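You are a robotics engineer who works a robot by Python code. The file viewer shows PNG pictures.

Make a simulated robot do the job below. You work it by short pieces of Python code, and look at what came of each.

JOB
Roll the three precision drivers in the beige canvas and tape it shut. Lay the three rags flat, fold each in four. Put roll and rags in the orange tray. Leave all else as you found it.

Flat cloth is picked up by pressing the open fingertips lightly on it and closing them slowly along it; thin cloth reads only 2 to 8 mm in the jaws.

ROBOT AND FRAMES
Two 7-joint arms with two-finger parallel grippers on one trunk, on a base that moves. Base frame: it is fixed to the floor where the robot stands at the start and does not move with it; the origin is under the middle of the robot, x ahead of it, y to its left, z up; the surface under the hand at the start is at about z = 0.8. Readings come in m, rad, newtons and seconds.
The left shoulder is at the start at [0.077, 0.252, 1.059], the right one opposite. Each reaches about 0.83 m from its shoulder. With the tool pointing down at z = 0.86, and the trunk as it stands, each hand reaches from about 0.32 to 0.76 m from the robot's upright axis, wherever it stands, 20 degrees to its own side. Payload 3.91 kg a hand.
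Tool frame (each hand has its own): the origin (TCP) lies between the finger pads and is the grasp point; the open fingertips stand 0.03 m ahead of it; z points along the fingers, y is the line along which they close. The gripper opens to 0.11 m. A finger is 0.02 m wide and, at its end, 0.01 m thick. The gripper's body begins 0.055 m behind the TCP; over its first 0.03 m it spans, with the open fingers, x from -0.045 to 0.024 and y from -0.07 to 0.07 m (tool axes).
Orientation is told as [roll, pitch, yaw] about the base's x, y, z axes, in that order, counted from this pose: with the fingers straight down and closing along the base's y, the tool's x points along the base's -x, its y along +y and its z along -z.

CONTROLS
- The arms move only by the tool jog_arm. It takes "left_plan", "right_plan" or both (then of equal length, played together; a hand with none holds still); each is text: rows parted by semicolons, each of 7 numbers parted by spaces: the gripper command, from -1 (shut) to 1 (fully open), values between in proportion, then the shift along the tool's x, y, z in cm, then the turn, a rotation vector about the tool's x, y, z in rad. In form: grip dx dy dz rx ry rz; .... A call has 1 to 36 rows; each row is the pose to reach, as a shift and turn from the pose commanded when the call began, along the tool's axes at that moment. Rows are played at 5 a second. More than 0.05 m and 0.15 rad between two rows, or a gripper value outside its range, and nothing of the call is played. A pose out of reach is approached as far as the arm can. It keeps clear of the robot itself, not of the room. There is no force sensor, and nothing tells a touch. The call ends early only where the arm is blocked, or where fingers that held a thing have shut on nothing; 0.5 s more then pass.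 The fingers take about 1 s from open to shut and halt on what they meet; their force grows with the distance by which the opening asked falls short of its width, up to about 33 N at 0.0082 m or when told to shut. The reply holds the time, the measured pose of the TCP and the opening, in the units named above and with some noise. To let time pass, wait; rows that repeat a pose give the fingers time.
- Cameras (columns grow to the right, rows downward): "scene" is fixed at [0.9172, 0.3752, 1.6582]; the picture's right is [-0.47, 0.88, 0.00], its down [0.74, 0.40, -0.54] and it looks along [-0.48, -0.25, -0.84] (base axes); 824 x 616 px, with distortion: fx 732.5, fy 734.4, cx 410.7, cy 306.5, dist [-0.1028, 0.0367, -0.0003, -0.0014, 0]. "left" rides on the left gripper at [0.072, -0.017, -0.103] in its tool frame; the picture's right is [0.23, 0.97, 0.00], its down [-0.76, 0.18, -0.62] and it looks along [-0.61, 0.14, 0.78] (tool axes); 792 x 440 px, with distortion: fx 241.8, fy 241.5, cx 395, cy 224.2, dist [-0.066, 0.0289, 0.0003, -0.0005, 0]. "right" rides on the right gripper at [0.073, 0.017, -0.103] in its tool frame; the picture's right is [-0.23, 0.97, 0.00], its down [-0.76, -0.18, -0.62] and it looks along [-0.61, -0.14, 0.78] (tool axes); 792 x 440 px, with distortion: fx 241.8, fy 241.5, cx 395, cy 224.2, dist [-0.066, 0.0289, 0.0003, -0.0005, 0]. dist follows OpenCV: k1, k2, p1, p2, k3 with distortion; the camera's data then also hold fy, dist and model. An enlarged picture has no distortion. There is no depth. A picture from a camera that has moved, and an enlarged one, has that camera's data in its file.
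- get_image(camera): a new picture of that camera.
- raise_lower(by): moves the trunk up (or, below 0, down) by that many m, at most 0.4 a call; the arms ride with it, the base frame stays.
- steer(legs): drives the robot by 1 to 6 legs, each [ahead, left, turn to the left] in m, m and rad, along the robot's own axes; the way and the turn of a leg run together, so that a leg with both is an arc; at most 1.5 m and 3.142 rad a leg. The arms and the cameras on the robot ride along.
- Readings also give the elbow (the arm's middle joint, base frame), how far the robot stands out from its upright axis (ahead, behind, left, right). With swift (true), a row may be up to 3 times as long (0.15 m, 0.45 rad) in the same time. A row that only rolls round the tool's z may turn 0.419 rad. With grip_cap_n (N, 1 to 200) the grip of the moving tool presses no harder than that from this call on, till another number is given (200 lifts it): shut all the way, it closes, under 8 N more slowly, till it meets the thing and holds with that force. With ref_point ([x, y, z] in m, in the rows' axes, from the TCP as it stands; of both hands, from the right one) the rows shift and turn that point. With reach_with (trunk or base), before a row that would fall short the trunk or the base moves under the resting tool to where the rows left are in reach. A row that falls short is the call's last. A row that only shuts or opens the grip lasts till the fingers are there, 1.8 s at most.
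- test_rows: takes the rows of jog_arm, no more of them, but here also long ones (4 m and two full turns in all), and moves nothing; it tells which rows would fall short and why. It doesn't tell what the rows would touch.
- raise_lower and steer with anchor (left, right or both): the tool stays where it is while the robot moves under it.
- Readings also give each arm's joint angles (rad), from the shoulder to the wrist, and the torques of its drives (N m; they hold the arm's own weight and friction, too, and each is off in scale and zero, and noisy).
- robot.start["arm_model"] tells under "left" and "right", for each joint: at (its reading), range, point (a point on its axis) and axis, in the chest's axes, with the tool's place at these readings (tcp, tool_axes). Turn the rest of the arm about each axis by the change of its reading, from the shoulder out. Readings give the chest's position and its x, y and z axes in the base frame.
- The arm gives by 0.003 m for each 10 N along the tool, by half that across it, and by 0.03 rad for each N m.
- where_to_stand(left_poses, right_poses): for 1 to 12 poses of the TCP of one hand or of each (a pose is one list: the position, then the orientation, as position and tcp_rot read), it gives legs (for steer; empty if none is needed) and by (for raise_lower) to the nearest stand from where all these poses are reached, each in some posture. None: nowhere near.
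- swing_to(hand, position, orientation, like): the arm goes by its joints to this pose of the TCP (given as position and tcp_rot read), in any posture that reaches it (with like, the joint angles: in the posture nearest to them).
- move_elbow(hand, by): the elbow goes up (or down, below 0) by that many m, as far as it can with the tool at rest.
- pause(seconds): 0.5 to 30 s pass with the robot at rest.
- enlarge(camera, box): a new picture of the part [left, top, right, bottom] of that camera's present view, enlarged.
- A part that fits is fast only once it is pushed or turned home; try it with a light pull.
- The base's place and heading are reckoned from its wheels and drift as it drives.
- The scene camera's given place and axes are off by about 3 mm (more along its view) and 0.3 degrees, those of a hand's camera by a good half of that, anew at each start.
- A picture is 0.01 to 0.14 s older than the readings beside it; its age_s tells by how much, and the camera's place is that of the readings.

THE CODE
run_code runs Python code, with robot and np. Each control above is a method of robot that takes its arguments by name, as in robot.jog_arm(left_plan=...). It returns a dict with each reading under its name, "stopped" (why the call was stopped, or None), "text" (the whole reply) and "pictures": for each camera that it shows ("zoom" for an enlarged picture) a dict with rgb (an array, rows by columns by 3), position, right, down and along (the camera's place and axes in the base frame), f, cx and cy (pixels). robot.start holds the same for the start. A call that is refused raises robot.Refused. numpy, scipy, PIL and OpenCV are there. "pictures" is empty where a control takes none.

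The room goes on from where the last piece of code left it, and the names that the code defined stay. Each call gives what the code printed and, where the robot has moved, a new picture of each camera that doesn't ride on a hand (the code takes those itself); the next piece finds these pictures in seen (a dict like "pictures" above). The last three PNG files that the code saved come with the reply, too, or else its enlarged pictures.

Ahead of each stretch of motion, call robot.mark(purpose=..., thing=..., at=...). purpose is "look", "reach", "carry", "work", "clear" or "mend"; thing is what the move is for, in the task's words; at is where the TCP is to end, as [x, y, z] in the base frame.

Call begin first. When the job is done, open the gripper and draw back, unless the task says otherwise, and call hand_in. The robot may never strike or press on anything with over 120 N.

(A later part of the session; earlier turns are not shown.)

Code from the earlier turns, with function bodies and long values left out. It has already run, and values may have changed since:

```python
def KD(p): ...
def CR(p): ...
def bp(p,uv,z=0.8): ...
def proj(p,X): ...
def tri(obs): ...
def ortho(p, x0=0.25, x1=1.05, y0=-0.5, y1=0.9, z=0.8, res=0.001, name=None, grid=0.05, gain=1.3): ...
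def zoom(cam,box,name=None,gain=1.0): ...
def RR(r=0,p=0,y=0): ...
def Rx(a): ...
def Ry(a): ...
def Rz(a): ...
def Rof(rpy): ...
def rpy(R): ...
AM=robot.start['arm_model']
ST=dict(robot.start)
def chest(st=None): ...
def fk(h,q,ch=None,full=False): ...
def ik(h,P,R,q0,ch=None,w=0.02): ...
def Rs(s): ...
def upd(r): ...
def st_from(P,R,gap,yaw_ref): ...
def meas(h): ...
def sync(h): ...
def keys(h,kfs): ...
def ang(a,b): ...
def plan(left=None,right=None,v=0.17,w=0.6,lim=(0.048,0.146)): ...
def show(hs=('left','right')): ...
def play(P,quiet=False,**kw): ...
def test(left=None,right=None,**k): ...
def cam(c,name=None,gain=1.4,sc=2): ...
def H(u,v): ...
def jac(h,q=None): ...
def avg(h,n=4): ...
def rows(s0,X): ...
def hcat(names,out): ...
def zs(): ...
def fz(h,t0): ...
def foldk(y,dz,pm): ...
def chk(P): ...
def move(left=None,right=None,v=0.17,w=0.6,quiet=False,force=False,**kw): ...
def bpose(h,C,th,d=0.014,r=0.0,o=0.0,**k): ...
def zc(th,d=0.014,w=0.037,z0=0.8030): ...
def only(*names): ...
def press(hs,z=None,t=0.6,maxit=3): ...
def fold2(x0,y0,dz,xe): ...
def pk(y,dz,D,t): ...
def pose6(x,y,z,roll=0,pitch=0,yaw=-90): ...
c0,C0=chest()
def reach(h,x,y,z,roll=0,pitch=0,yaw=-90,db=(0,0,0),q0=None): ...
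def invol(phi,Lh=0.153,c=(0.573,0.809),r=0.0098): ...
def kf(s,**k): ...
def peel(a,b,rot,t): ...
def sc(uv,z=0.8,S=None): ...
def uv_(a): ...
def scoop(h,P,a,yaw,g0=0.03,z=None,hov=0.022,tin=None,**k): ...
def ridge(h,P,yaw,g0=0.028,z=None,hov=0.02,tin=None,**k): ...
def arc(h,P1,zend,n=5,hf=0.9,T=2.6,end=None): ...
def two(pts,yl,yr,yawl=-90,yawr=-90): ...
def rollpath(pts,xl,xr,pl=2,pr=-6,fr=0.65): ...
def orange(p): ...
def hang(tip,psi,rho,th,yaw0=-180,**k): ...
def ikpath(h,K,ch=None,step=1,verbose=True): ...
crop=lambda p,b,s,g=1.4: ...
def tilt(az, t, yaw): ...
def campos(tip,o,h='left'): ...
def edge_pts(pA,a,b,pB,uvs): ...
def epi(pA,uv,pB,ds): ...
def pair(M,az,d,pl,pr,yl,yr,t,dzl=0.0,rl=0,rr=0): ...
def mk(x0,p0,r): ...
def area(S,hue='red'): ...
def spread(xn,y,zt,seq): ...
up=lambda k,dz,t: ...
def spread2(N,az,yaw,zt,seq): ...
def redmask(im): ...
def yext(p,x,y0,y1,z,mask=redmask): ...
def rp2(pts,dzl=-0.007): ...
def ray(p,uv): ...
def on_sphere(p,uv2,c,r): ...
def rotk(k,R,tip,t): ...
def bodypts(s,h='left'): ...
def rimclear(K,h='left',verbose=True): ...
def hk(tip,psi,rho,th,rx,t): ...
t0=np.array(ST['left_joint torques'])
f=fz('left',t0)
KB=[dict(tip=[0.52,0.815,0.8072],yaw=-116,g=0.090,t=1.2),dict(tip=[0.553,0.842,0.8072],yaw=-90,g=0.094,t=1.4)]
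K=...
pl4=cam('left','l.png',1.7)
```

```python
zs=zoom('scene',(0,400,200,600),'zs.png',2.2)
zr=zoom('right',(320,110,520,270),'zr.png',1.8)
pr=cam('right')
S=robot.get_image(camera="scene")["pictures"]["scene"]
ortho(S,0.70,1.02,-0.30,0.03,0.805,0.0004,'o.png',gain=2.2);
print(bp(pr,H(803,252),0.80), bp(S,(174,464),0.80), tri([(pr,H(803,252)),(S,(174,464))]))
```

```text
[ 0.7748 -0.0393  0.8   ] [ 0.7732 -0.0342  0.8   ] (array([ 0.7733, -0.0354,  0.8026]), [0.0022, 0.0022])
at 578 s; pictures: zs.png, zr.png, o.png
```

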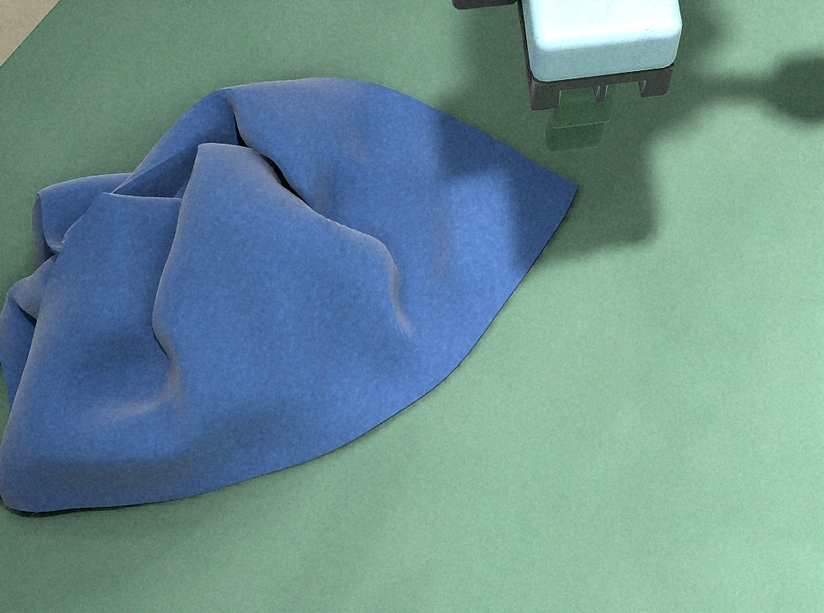

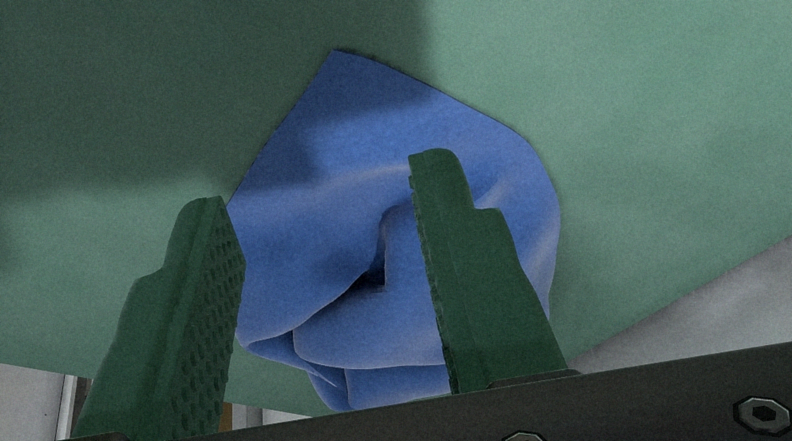

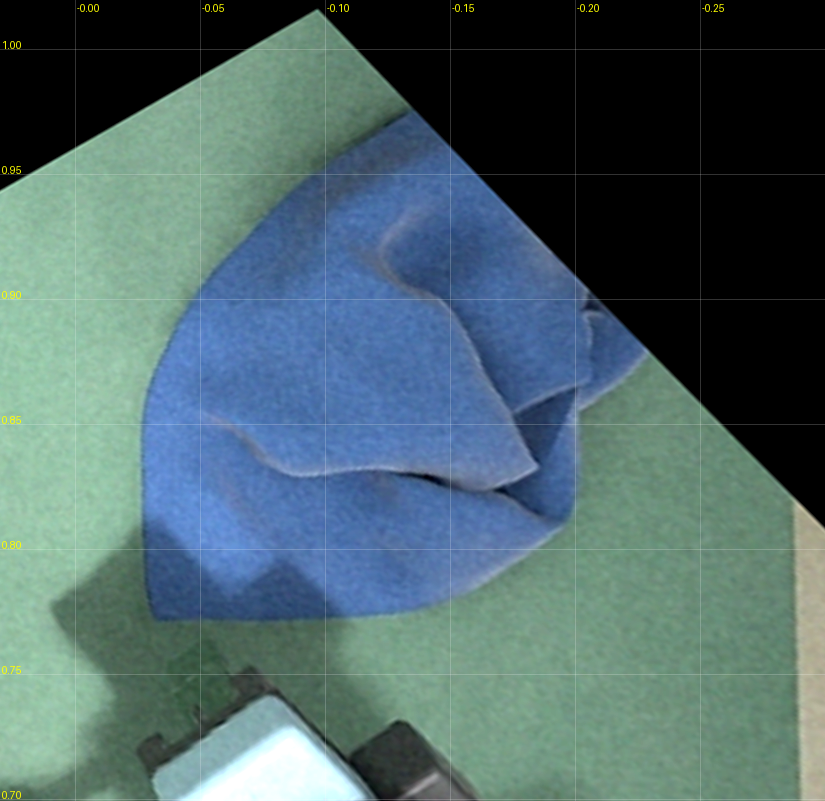

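```python
am=robot.start['arm_model']
for h in ('left','right'): print(h,[j['range'] for j in am[h]['joints']] if 'joints' in am[h] else am[h].keys())
qn=np.array([2.2,0.2,-1.4,1.6,1.5,-1.5,-1.5])
for az in (0,-20,-45,-70,-90):
  for yaw in (az-180,az-90,az):
    k=tilt(az,65,yaw);s=np.array([0,0,0,k['roll'],k['pitch'],k['yaw'],0]);R=Rs(s)
    p=np.array([0.62,0.03,0.98])-uv_(az)*0.15
    best=None
    for q0 in (qn,qn+[0,0.5,0,0,-1,1,0],qn+[0,0,0,0,0,1,2],qn+[0,0,0,0,-1.5,1,-1]):
        rg=None
        try: q,e,a=ik('left',p,R,np.array(q0),(c0,C0),w=0.002)
        except Exception as ex: continue
        if best is None or e+a*0.1<best[1]+best[2]*0.1-1e-4: best=(q,e,a)
    print(az,yaw,np.round(s[3:6]),np.round(best[0],2),best[1],best[2])
```

```text
left dict_keys(['at', 'range', 'point', 'axis', 'slides', 'tcp', 'tool_axes'])
right dict_keys(['at', 'range', 'point', 'axis', 'slides', 'tcp', 'tool_axes'])
0 -180 [   0.  -65. -180.] [ 2.46 -0.21 -1.72  2.03  0.85 -1.93 -0.98] 0.0 0.0
0 -90 [  0. -65. -90.] [ 2.36 -0.2  -1.67  2.03  0.76 -2.01  0.51] 0.0 0.0
0 0 [  0. -65.   0.] [ 2.44 -0.21 -1.71  2.03  0.83 -1.95  2.15] 0.0 0.0
-20 -200 [ -18.  -64. -189.] [ 2.33  0.15 -1.69  2.35  0.56 -1.72 -1.28] 0.0 0.0
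-20 -110 [-18. -64. -99.] [ 2.17  0.16 -1.58  2.35  0.47 -1.8   0.14] 0.0 0.0
-20 -20 [-18. -64.  -9.] [ 1.8   0.12 -1.34  2.35  0.23 -1.94  1.32] 0.0 0.0
-45 -225 [ -40.  -57. -203.] [ 2.08  0.66 -1.5   2.41  0.54 -1.06 -1.92] 0.0 0.0
-45 -135 [ -40.  -57. -113.] [ 1.76  0.6  -1.18  2.41  0.57 -1.21 -0.61] 0.0 0.0
-45 -45 [-40. -57. -23.] [ 1.58  0.52 -1.    2.41  0.57 -1.31  0.8 ] 0.0 0.0
-70 -250 [ -58.  -36. -229.] [ 2.7   0.7  -2.24  2.08  0.3   0.04 -1.63] 0.0 0.0
-70 -160 [ -58.  -36. -139.] [ 1.77  0.78 -1.11  2.08  1.44 -0.73 -1.58] 0.0 0.0
-70 -70 [-58. -36. -49.] [ 1.56  0.67 -0.85  2.08  1.36 -0.92 -0.05] 0.0 0.0
-90 -270 [ -65.   -0. -270.] [ 2.65  0.54 -2.33  1.62  0.31  0.69 -1.77] 0.0 0.0
-90 -180 [ -65.   -0. -180.] [ 1.74  0.6  -0.97  1.62  1.99 -1.06 -2.35] 0.0 0.0
-90 -90 [-65.  -0. -90.] [ 1.66  0.55 -0.84  1.62  1.89 -1.15 -0.74] 0.0 0.0
at 578 s; pictures: none, as the robot has not moved
```

```python
KL=[dict(tip=[0.53,0.78,0.98],roll=0,pitch=-15,yaw=-100,g=0.06,t=1.0),dict(tip=[0.54,0.48,1.04],roll=-15,pitch=-35,yaw=-160,t=1.9),dict(tip=[0.53,0.22,1.02],t=1.9,**tilt(-55,62,-235))]
print(KL[-1])
TA=tilt(-45,20,-45)
KRr=[dict(t=1.0),dict(tip=[0.792,-0.057,0.845],t=1.9),dict(tip=[0.8075,-0.070,0.811],t=1.9,g=0.042,**TA)]
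print(chk(plan(KL,KRr)))
ikpath('left',KL,step=3)
X=plan(left=KL)['left']
print(np.round([bodypts(s)[:,2].min() for s in X],3))
```

```text
{'tip': [0.53, 0.22, 1.02], 't': 1.9, 'roll': np.float64(-46.324982932522765), 'pitch': np.float64(-47.169263581361506), 'yaw': np.float64(-213.84085977156425)}
every row is in reach
0 [  0.53   0.89   0.91   0.    -6.   -75.  ] [ 2.18  1.2  -1.39  0.57  1.46 -1.62 -1.94] 0.0 0.0
3 [  0.52   0.83   0.97   0.   -10.89 -88.43] [ 2.25  1.4  -1.34  1.09  1.49 -1.7  -1.86] 0.0 0.0
6 [   0.52    0.75    1.02   -0.24  -16.96 -105.57] [ 2.29  1.49 -1.29  1.46  1.55 -1.7  -1.88] 0.0 0.0
9 [   0.52    0.67    1.04   -3.4   -23.38 -123.71] [ 2.32  1.53 -1.26  1.76  1.63 -1.63 -1.93] 0.0 0.0
12 [   0.52    0.57    1.06   -8.89  -29.76 -142.5 ] [ 2.33  1.51 -1.24  1.99  1.69 -1.51 -2.02] 0.0 0.0
15 [   0.52    0.49    1.06  -15.    -35.   -160.  ] [ 2.33  1.45 -1.23  2.15  1.69 -1.37 -2.12] 0.0 0.0
18 [   0.52    0.4     1.06  -23.4   -39.42 -177.88] [ 2.29  1.36 -1.23  2.28  1.63 -1.18 -2.25] 0.0 0.0
21 [   0.52    0.32    1.05  -34.16  -43.5  -195.99] [ 2.22  1.24 -1.25  2.37  1.5  -0.97 -2.42] 0.0 0.0
24 [   0.52    0.26    1.04  -43.23  -46.36 -209.6 ] [ 2.15  1.12 -1.28  2.4   1.33 -0.81 -2.55] 0.0 0.0
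[0.881 0.896 0.916 0.938 0.957 0.969 0.977 0.984 0.991 0.998 1.003 1.008 1.012 1.016 1.018 1.02  1.02  1.019 1.018 1.017 1.016 1.015 1.014 1.013
 1.013 1.012 1.011]
at 578 s; pictures: scene
```

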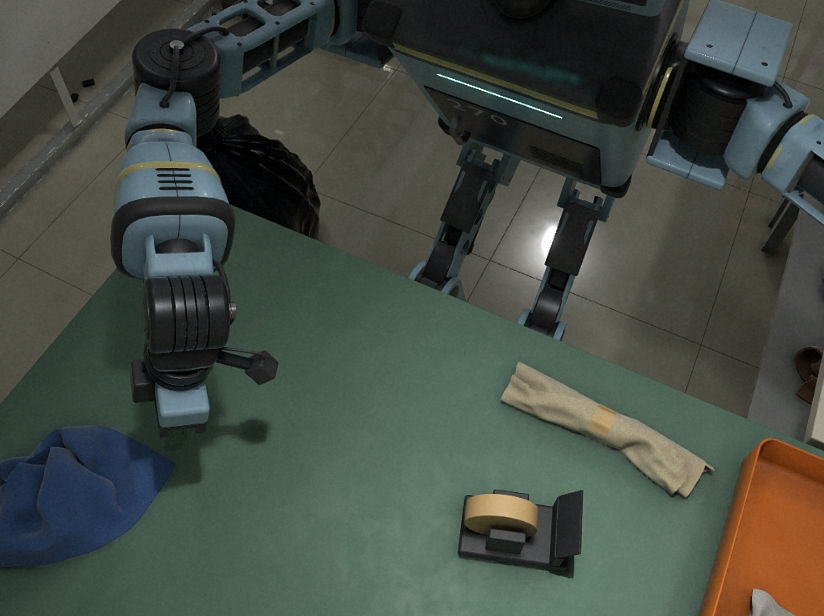

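```python
KL[-1]=dict(tip=[0.56,0.22,1.02],t=1.9,**tilt(-50,58,-228))
print(AM['left']['range'])
robot.mark(purpose="reach",thing="blue rag's flat corner",at=[0.80,-0.063,0.83])
move(left=KL,right=KRr)
pr=cam('right','r.png',1.8);pl=cam('left','l.png',1.4)
ortho(pr,0.72,0.90,-0.14,0.02,0.80,0.00025,'o.png',grid=0.02,gain=2.2);
t0=np.array(ST['right_joint torques'])
```

```text
[[-1.15192, 2.96706], [-0.40143, 2.56563], [-2.56563, 2.56563], [0.03491, 2.51327], [-2.86234, 2.86234], [-2.00713, 2.00713], [-3.00197, 3.00197]]
rows 25 t 583.9
left meas [   0.5439    0.2388    1.0362  -40.6171  -45.9908 -209.8845    0.0598] 
   err mm [ 0.3 -0.7  0.3] deg [-0.1 -0.2  0.4] q [2.234, 0.998, -1.367, 2.307, 1.274, -0.85, -2.482] tau [8.54, -0.13, 9.28, -1.5, -0.26, 0.87, 0.08]
right meas [  0.7996  -0.0632   0.8388 -13.6933 -14.3147 -43.1724   0.0415] 
   err mm [-0.6 -0.5 -0.4] deg [0.3 0.1 0. ] q [2.161, 0.147, -1.806, 0.661, -1.712, 1.353, -1.799] tau [22.21, -0.4, 4.76, -2.65, -0.17, -0.1, -0.13]
at 584 s; pictures: scene, r.png, l.png, o.png
```

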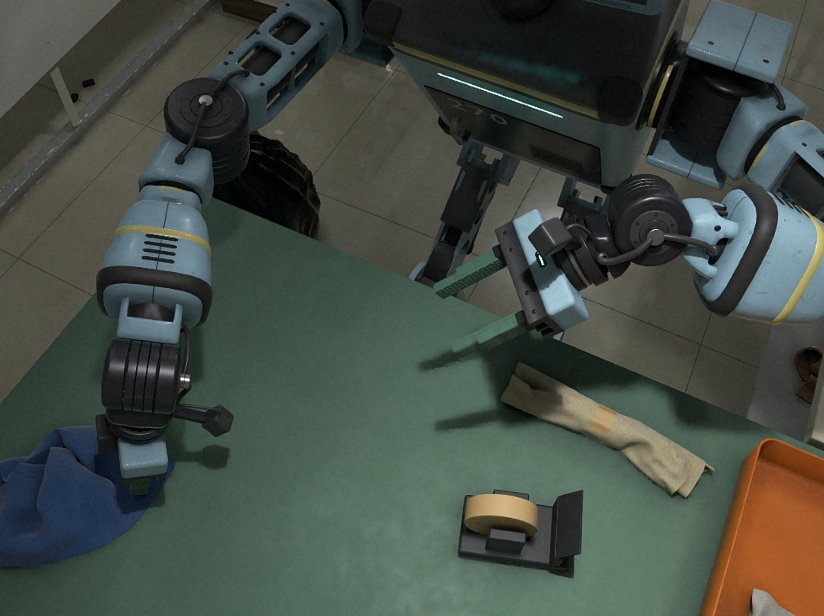

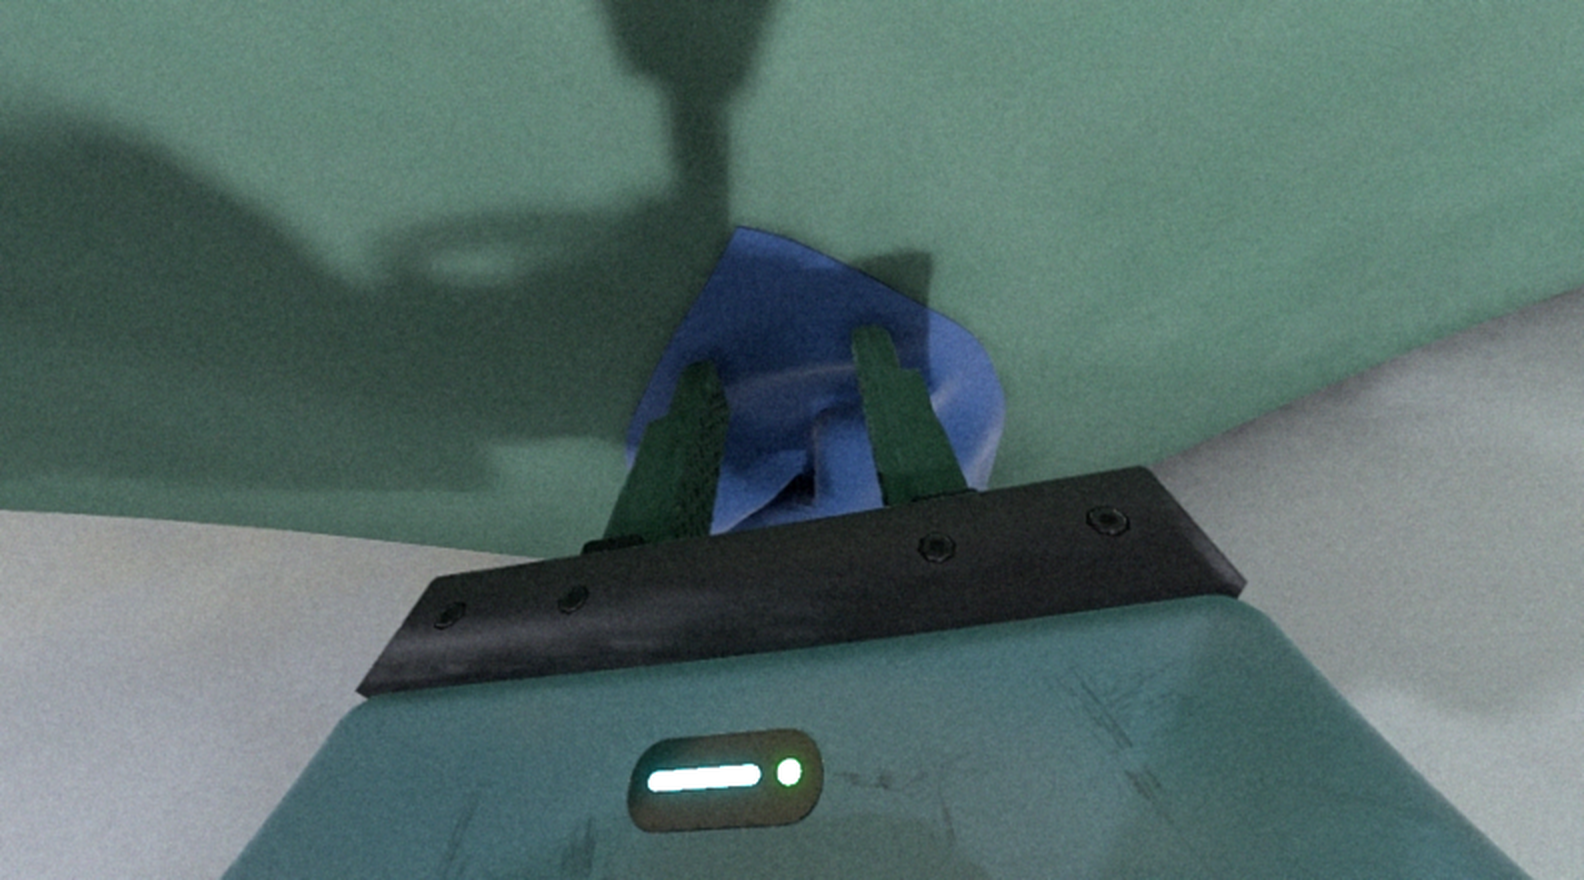

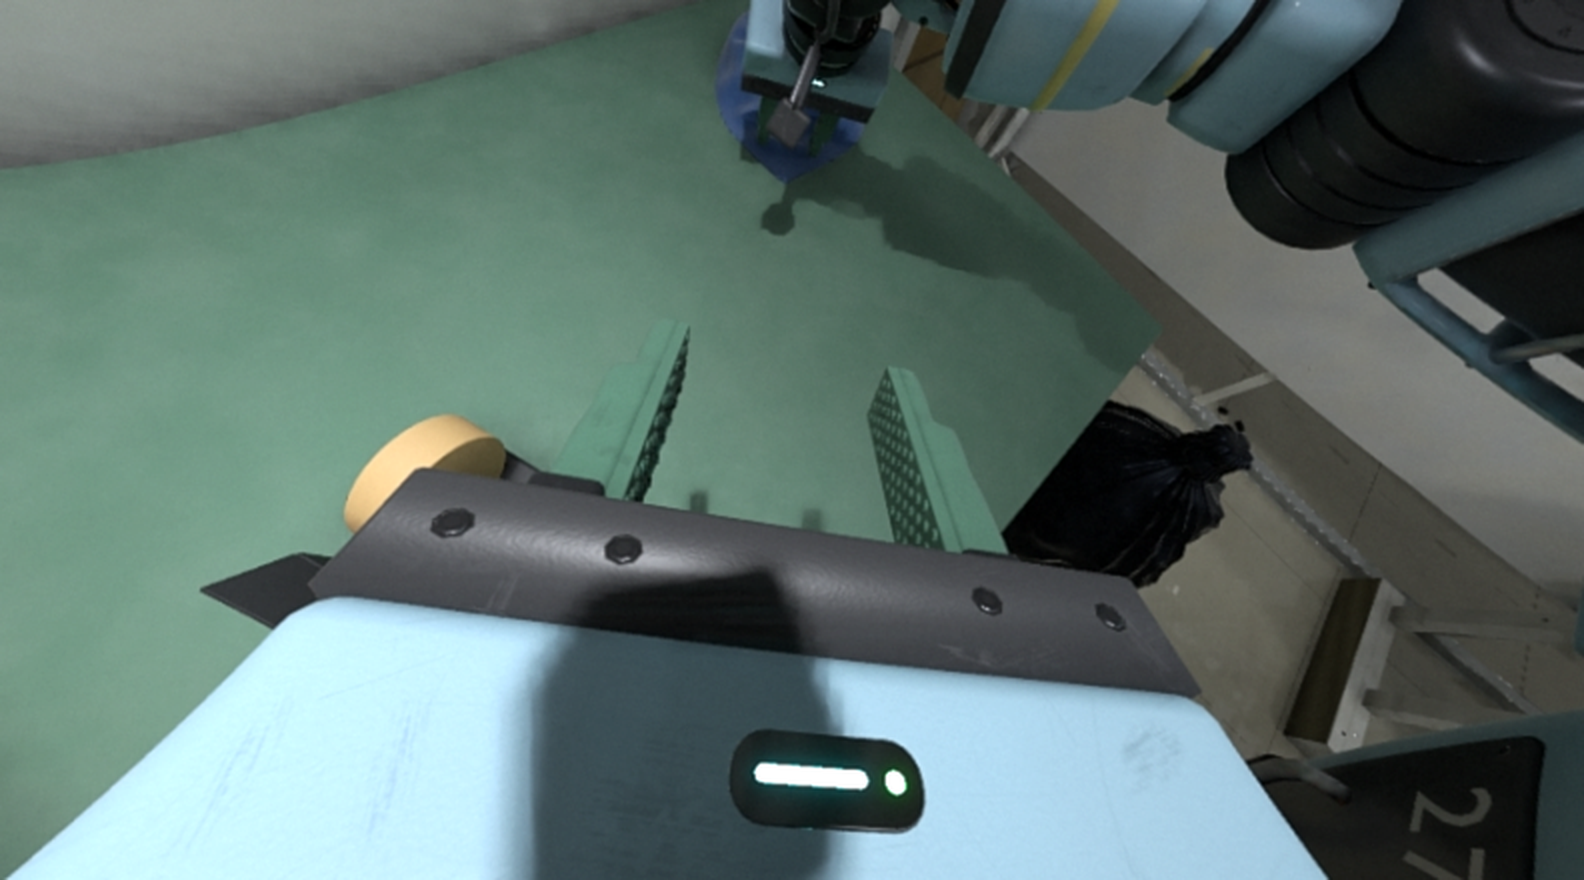

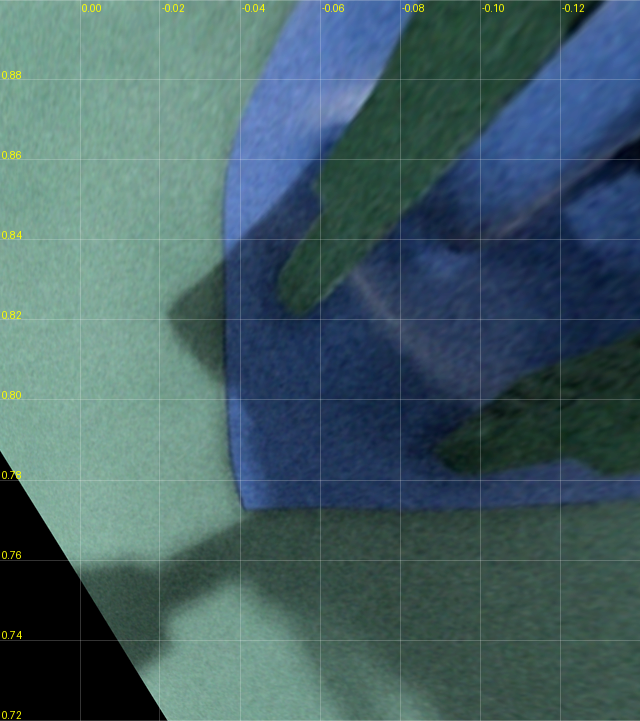

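```python
robot.mark(purpose="reach",thing="blue rag's flat corner",at=[0.799,-0.059,0.829])
move(right=[dict(tip=[0.8065,-0.066,0.8015],t=.6)])
f=fz('right',t0);print(f)
pr=cam('right','r.png',2.0)
```

```text
rows 3 t 584.8
right meas [  0.7988  -0.0594   0.8321 -13.8109 -14.4438 -43.1413   0.0415] 
   err mm [-0.4 -0.7  2.4] deg [ 0.2 -0.   0.1] q [2.15, 0.138, -1.808, 0.654, -1.717, 1.344, -1.792] tau [19.05, -0.92, 3.86, -1.43, 0.29, 0.03, -0.01]
4.840430546737828
at 585 s; pictures: scene, r.png
```

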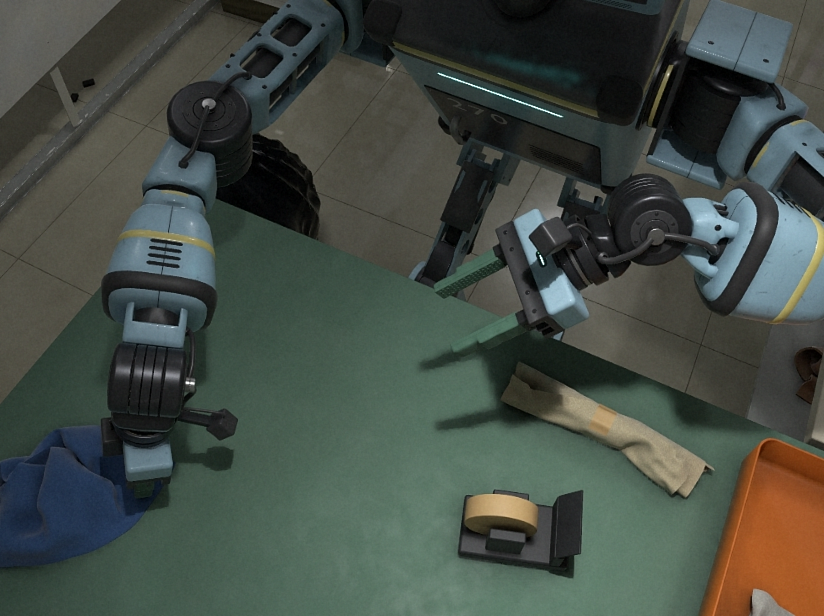

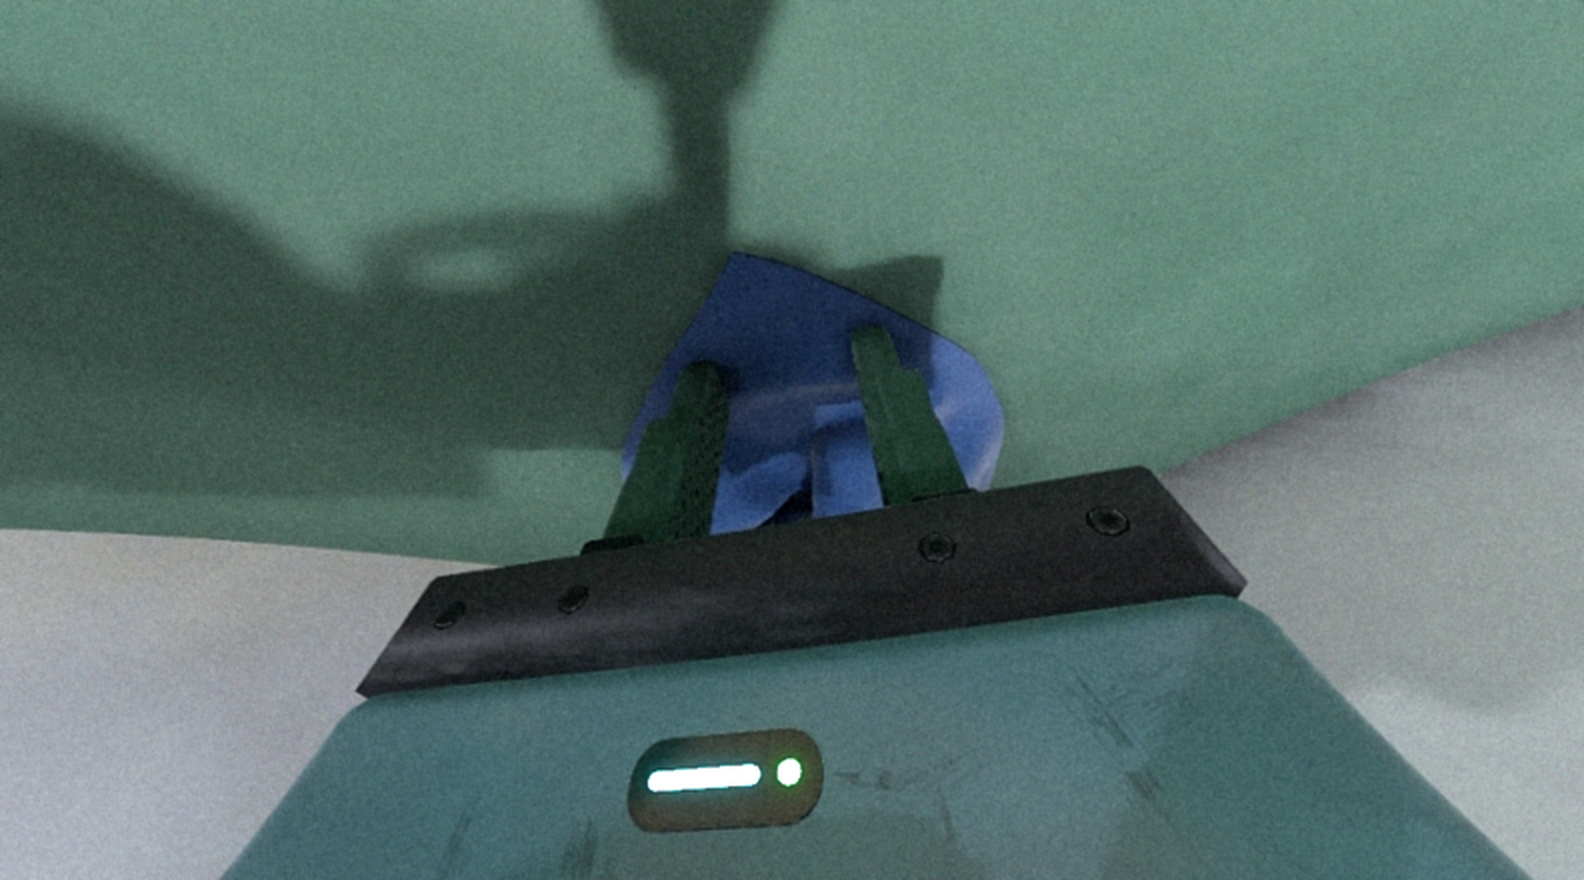

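```python
move(right=[dict(g=0.013,t=1.4),dict(g=0.0,t=.4)])
pr=cam('right','r.png',2.0)
zr=zoom('right',(320,110,480,260),'zr.png',2.4)
```

```text
rows 9 t 588.6
right meas [  0.7989  -0.0591   0.8321 -14.0502 -14.6177 -43.2604   0.0019] 
   err mm [-0.3 -0.4  2.4] deg [-0.1 -0.2 -0. ] q [2.15, 0.136, -1.812, 0.656, -1.723, 1.344, -1.784] tau [19.41, -0.12, 3.94, -1.73, 0.18, 0.0, -0.08]
at 589 s; pictures: scene, r.png, zr.png
```

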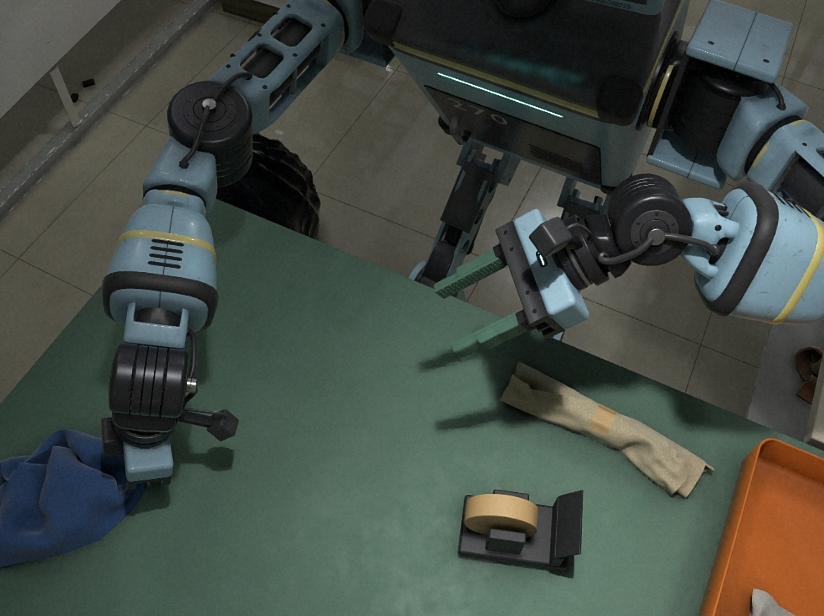

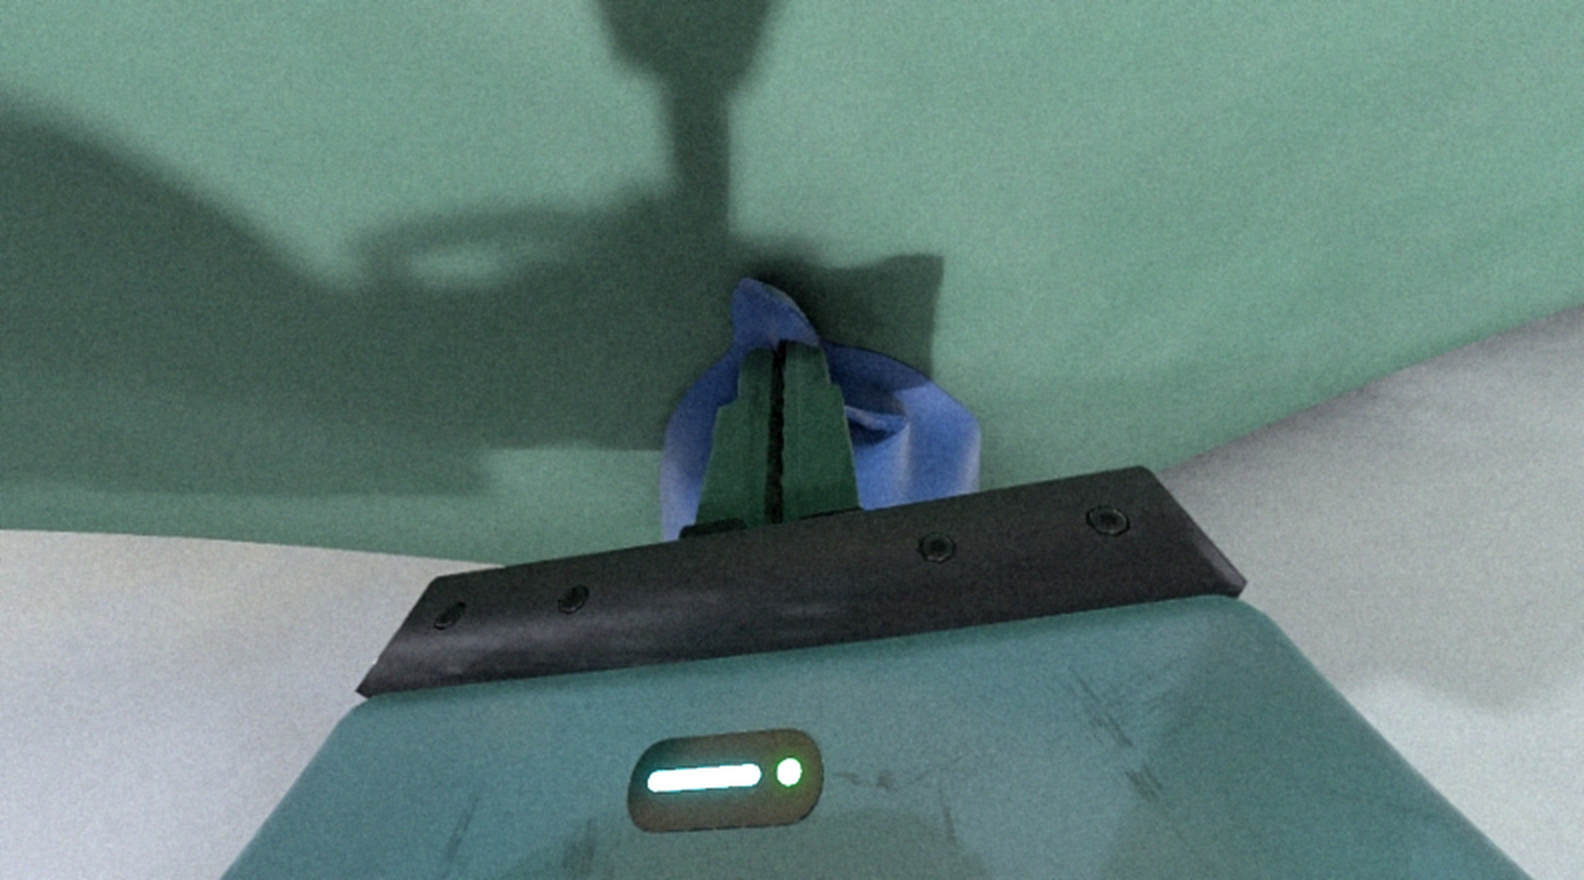

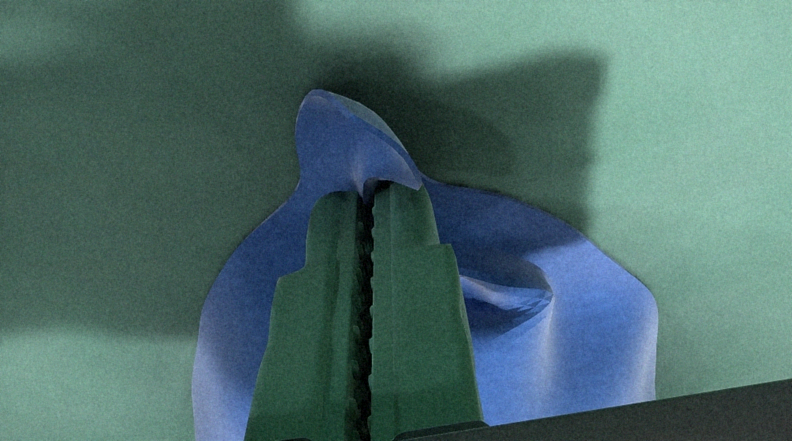

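```python
K=[dict(tip=[0.795,-0.06,0.87],t=.6),dict(tip=[0.74,-0.025,1.05],t=1.2,**tilt(-20,24,-20)),dict(tip=[0.66,0.03,1.22],t=1.5,**tilt(0,28,15))]
print(chk(plan(None,K)));ikpath('right',K,step=4)
print(proj(S,np.array([[0.68,0.04,1.2],[0.68,0.04,1.0],[0.68,0.04,0.83]])))
```

```text
every row is in reach
0 [  0.8   -0.06   0.83 -14.   -14.43 -43.22] [ 2.13  0.13 -1.81  0.63 -1.72  1.33 -1.79] 0.0 0.0
4 [  0.78  -0.05   0.93 -13.69 -14.92 -41.96] [ 2.3   0.21 -1.78  0.84 -1.68  1.48 -1.74] 0.0 0.0
8 [  0.74  -0.03   1.05  -9.14 -21.46 -23.12] [ 2.51  0.32 -1.69  1.13 -1.63  1.57 -1.92] 0.0 0.0
12 [  0.69   0.     1.16  -4.44 -25.41  -3.55] [ 2.67  0.33 -1.59  1.2  -1.55  1.67 -2.21] 0.0 0.0
16 [  0.65   0.03   1.24  -0.39 -27.83  13.38] [ 2.79  0.29 -1.5   1.15 -1.48  1.75 -2.5 ] 0.0 0.0
[[182.2593 230.2096]
 [232.6304 351.961 ]
 [261.1278 419.5913]]
at 589 s; pictures: scene
```

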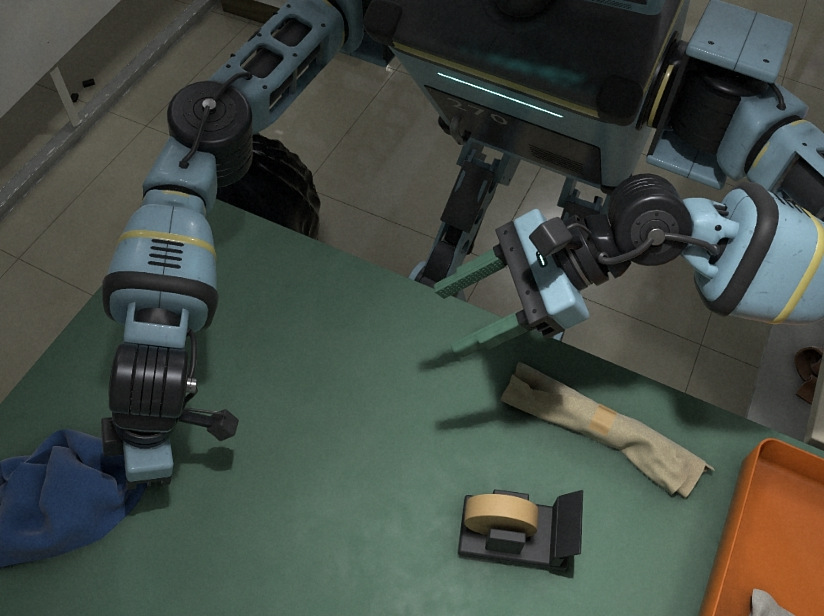

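```python
robot.mark(purpose="work",thing="blue rag, lift by a corner to unfurl it",at=[0.646,0.03,1.246])
move(right=K)
robot.pause(seconds=0.6)
pl=cam('left','l.png',1.6);pr=cam('right','r.png',1.8)
zs=zoom('scene',(80,170,400,480),'zs.png',2.0)
```

```text
rows 17 t 592.4
right meas [  0.6454   0.0291   1.2462   0.0272 -27.8977  15.0313   0.0019] 
   err mm [-0.5 -0.9 -0.3] deg [0.  0.1 0. ] q [2.813, 0.279, -1.487, 1.133, -1.468, 1.765, -2.532] tau [16.7, 1.13, 5.88, -3.19, -0.21, -0.19, -0.1]
at 597 s; pictures: scene, l.png, r.png, zs.png
```

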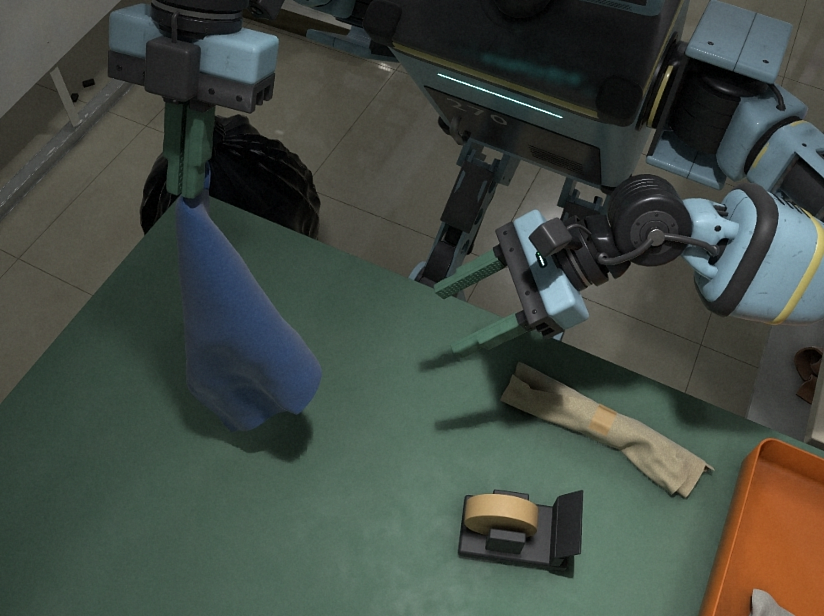

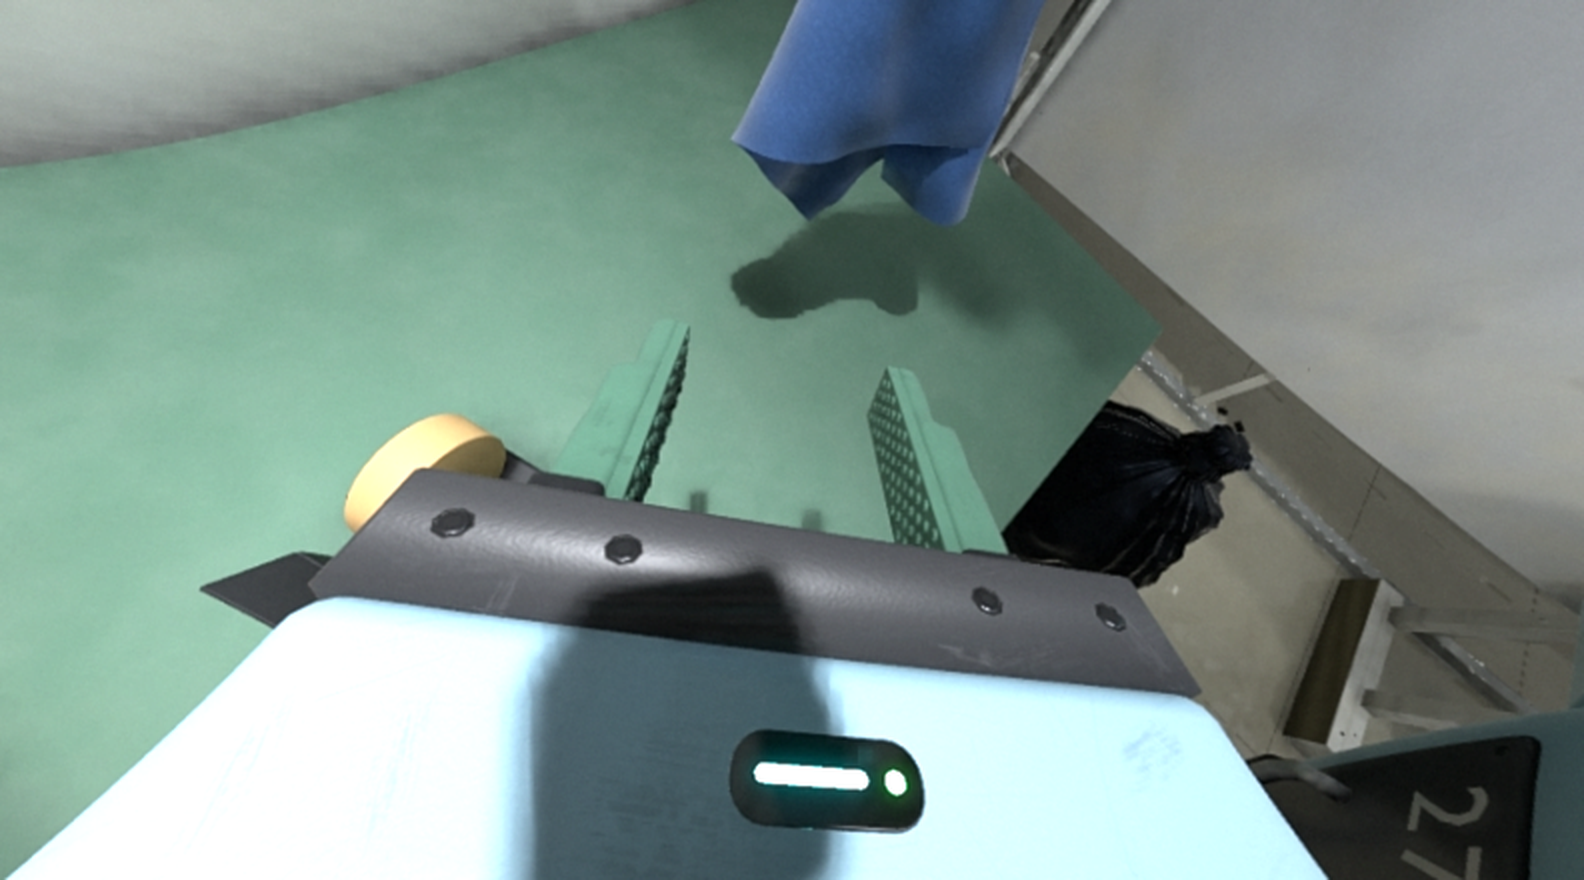

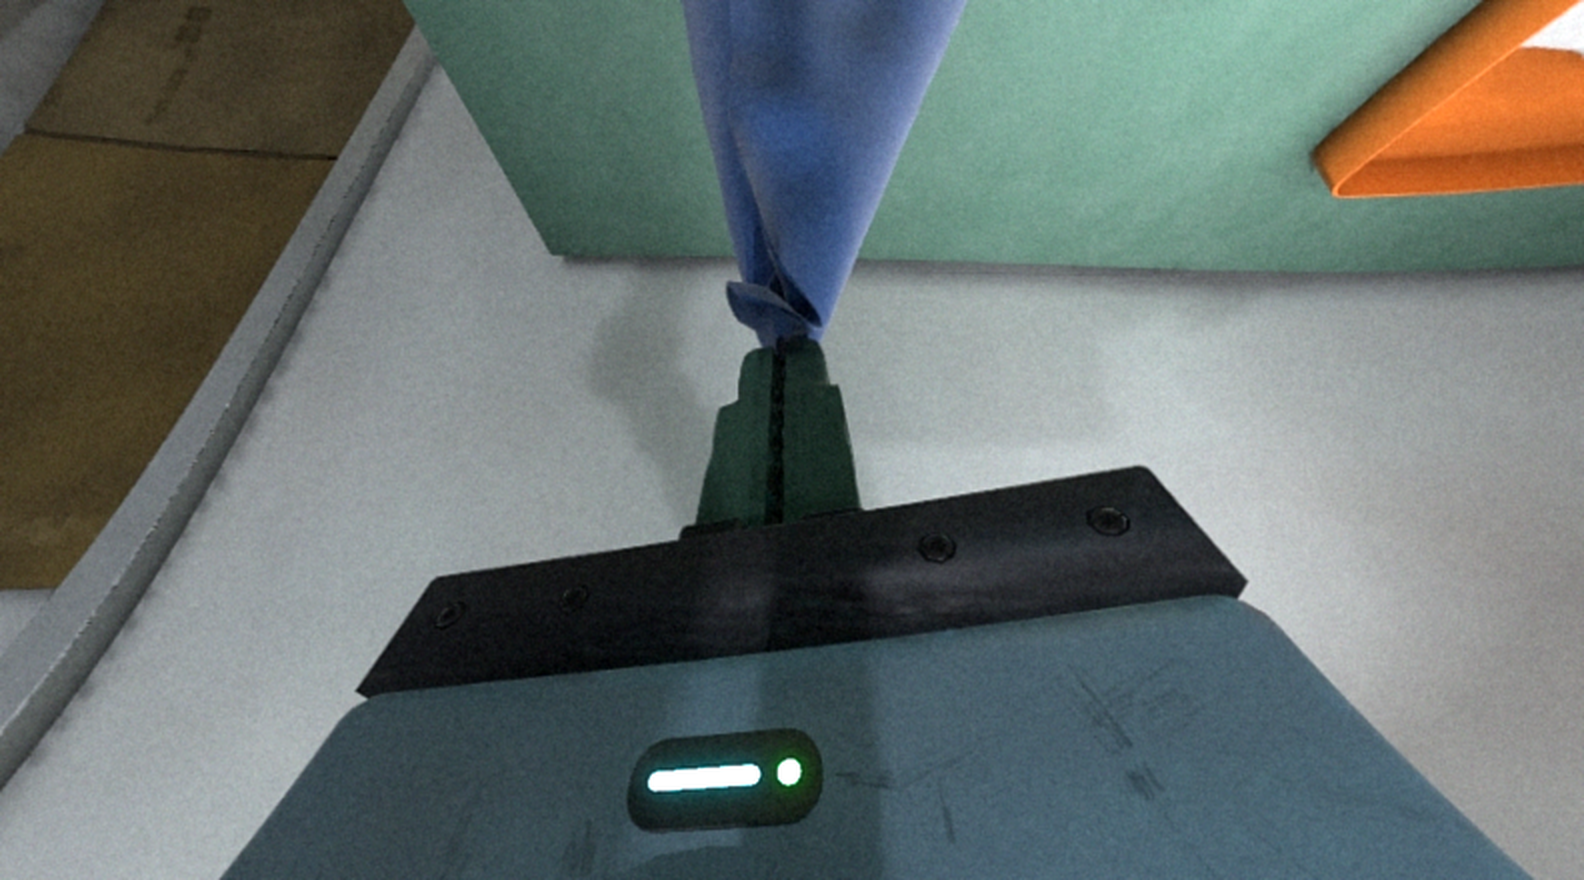

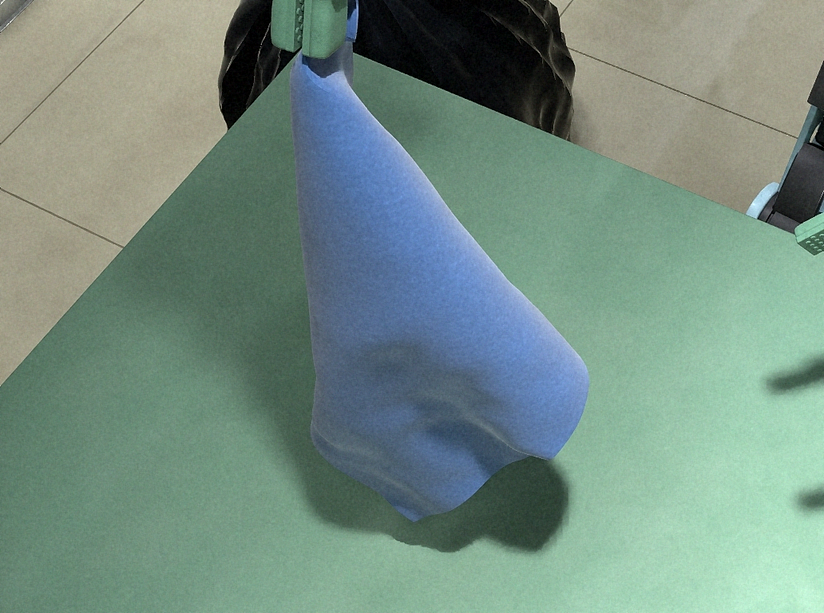

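```python
zl=zoom('left',(340,0,540,130),'zl.png',2.0)
zr=zoom('right',(320,0,500,190),'zr.png',2.2)
for uv in ((733,139),(808,218),(950,225),(985,148),(884,158)):
    print(uv);print(np.round(epi(pl,H(*uv),zs,np.arange(0.24,0.46,0.03)),3))
```

```text
(733, 139)
[[  0.662   0.158   1.003 611.428 421.948]
 [  0.678   0.141   0.984 570.568 450.003]
 [  0.695   0.125   0.966 531.    477.171]
 [  0.712   0.108   0.947 492.664 503.493]
 [  0.729   0.092   0.929 455.503 529.008]
 [  0.745   0.075   0.91  419.464 553.753]
 [  0.762   0.059   0.891 384.496 577.762]
 [  0.779   0.042   0.873 350.554 601.067]]
(808, 218)
[[  0.622   0.144   0.987 629.079 366.191]
 [  0.634   0.125   0.966 592.119 387.143]
 [  0.646   0.107   0.946 556.678 407.234]
 [  0.658   0.089   0.925 522.663 426.517]
 [  0.669   0.07    0.905 489.991 445.038]
 [  0.681   0.052   0.884 458.583 462.843]
 [  0.693   0.034   0.863 428.368 479.971]
 [  0.705   0.015   0.843 399.279 496.462]]
(950, 225)
[[  0.576   0.105   1.007 609.465 255.514]
 [  0.582   0.082   0.988 571.345 265.036]
 [  0.589   0.059   0.97  534.931 274.131]
 [  0.595   0.036   0.952 500.111 282.829]
 [  0.601   0.013   0.934 466.783 291.154]
 [  0.607  -0.01    0.916 434.852 299.13 ]
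 [  0.613  -0.033   0.898 404.234 306.778]
 [  0.619  -0.056   0.88  374.848 314.118]]
(985, 148)
[[  0.587   0.091   1.032 571.92  233.779]
 [  0.595   0.066   1.017 528.691 241.388]
 [  0.602   0.041   1.002 487.155 248.698]
 [  0.609   0.016   0.987 447.215 255.727]
 [  0.617  -0.009   0.972 408.78  262.492]
 [  0.624  -0.033   0.957 371.767 269.006]
 [  0.632  -0.058   0.942 336.099 275.283]
 [  0.639  -0.083   0.927 301.704 281.337]]
(884, 158)
[[  0.615   0.114   1.014 585.296 308.533]
 [  0.626   0.093   0.996 543.202 323.892]
 [  0.637   0.071   0.979 502.714 338.664]
 [  0.648   0.049   0.962 463.744 352.883]
 [  0.658   0.027   0.944 426.207 366.579]
 [  0.669   0.005   0.927 390.025 379.781]
 [  0.68   -0.017   0.91  355.127 392.514]
 [  0.691  -0.039   0.893 321.445 404.803]]
at 597 s; pictures: zl.png, zr.png
```

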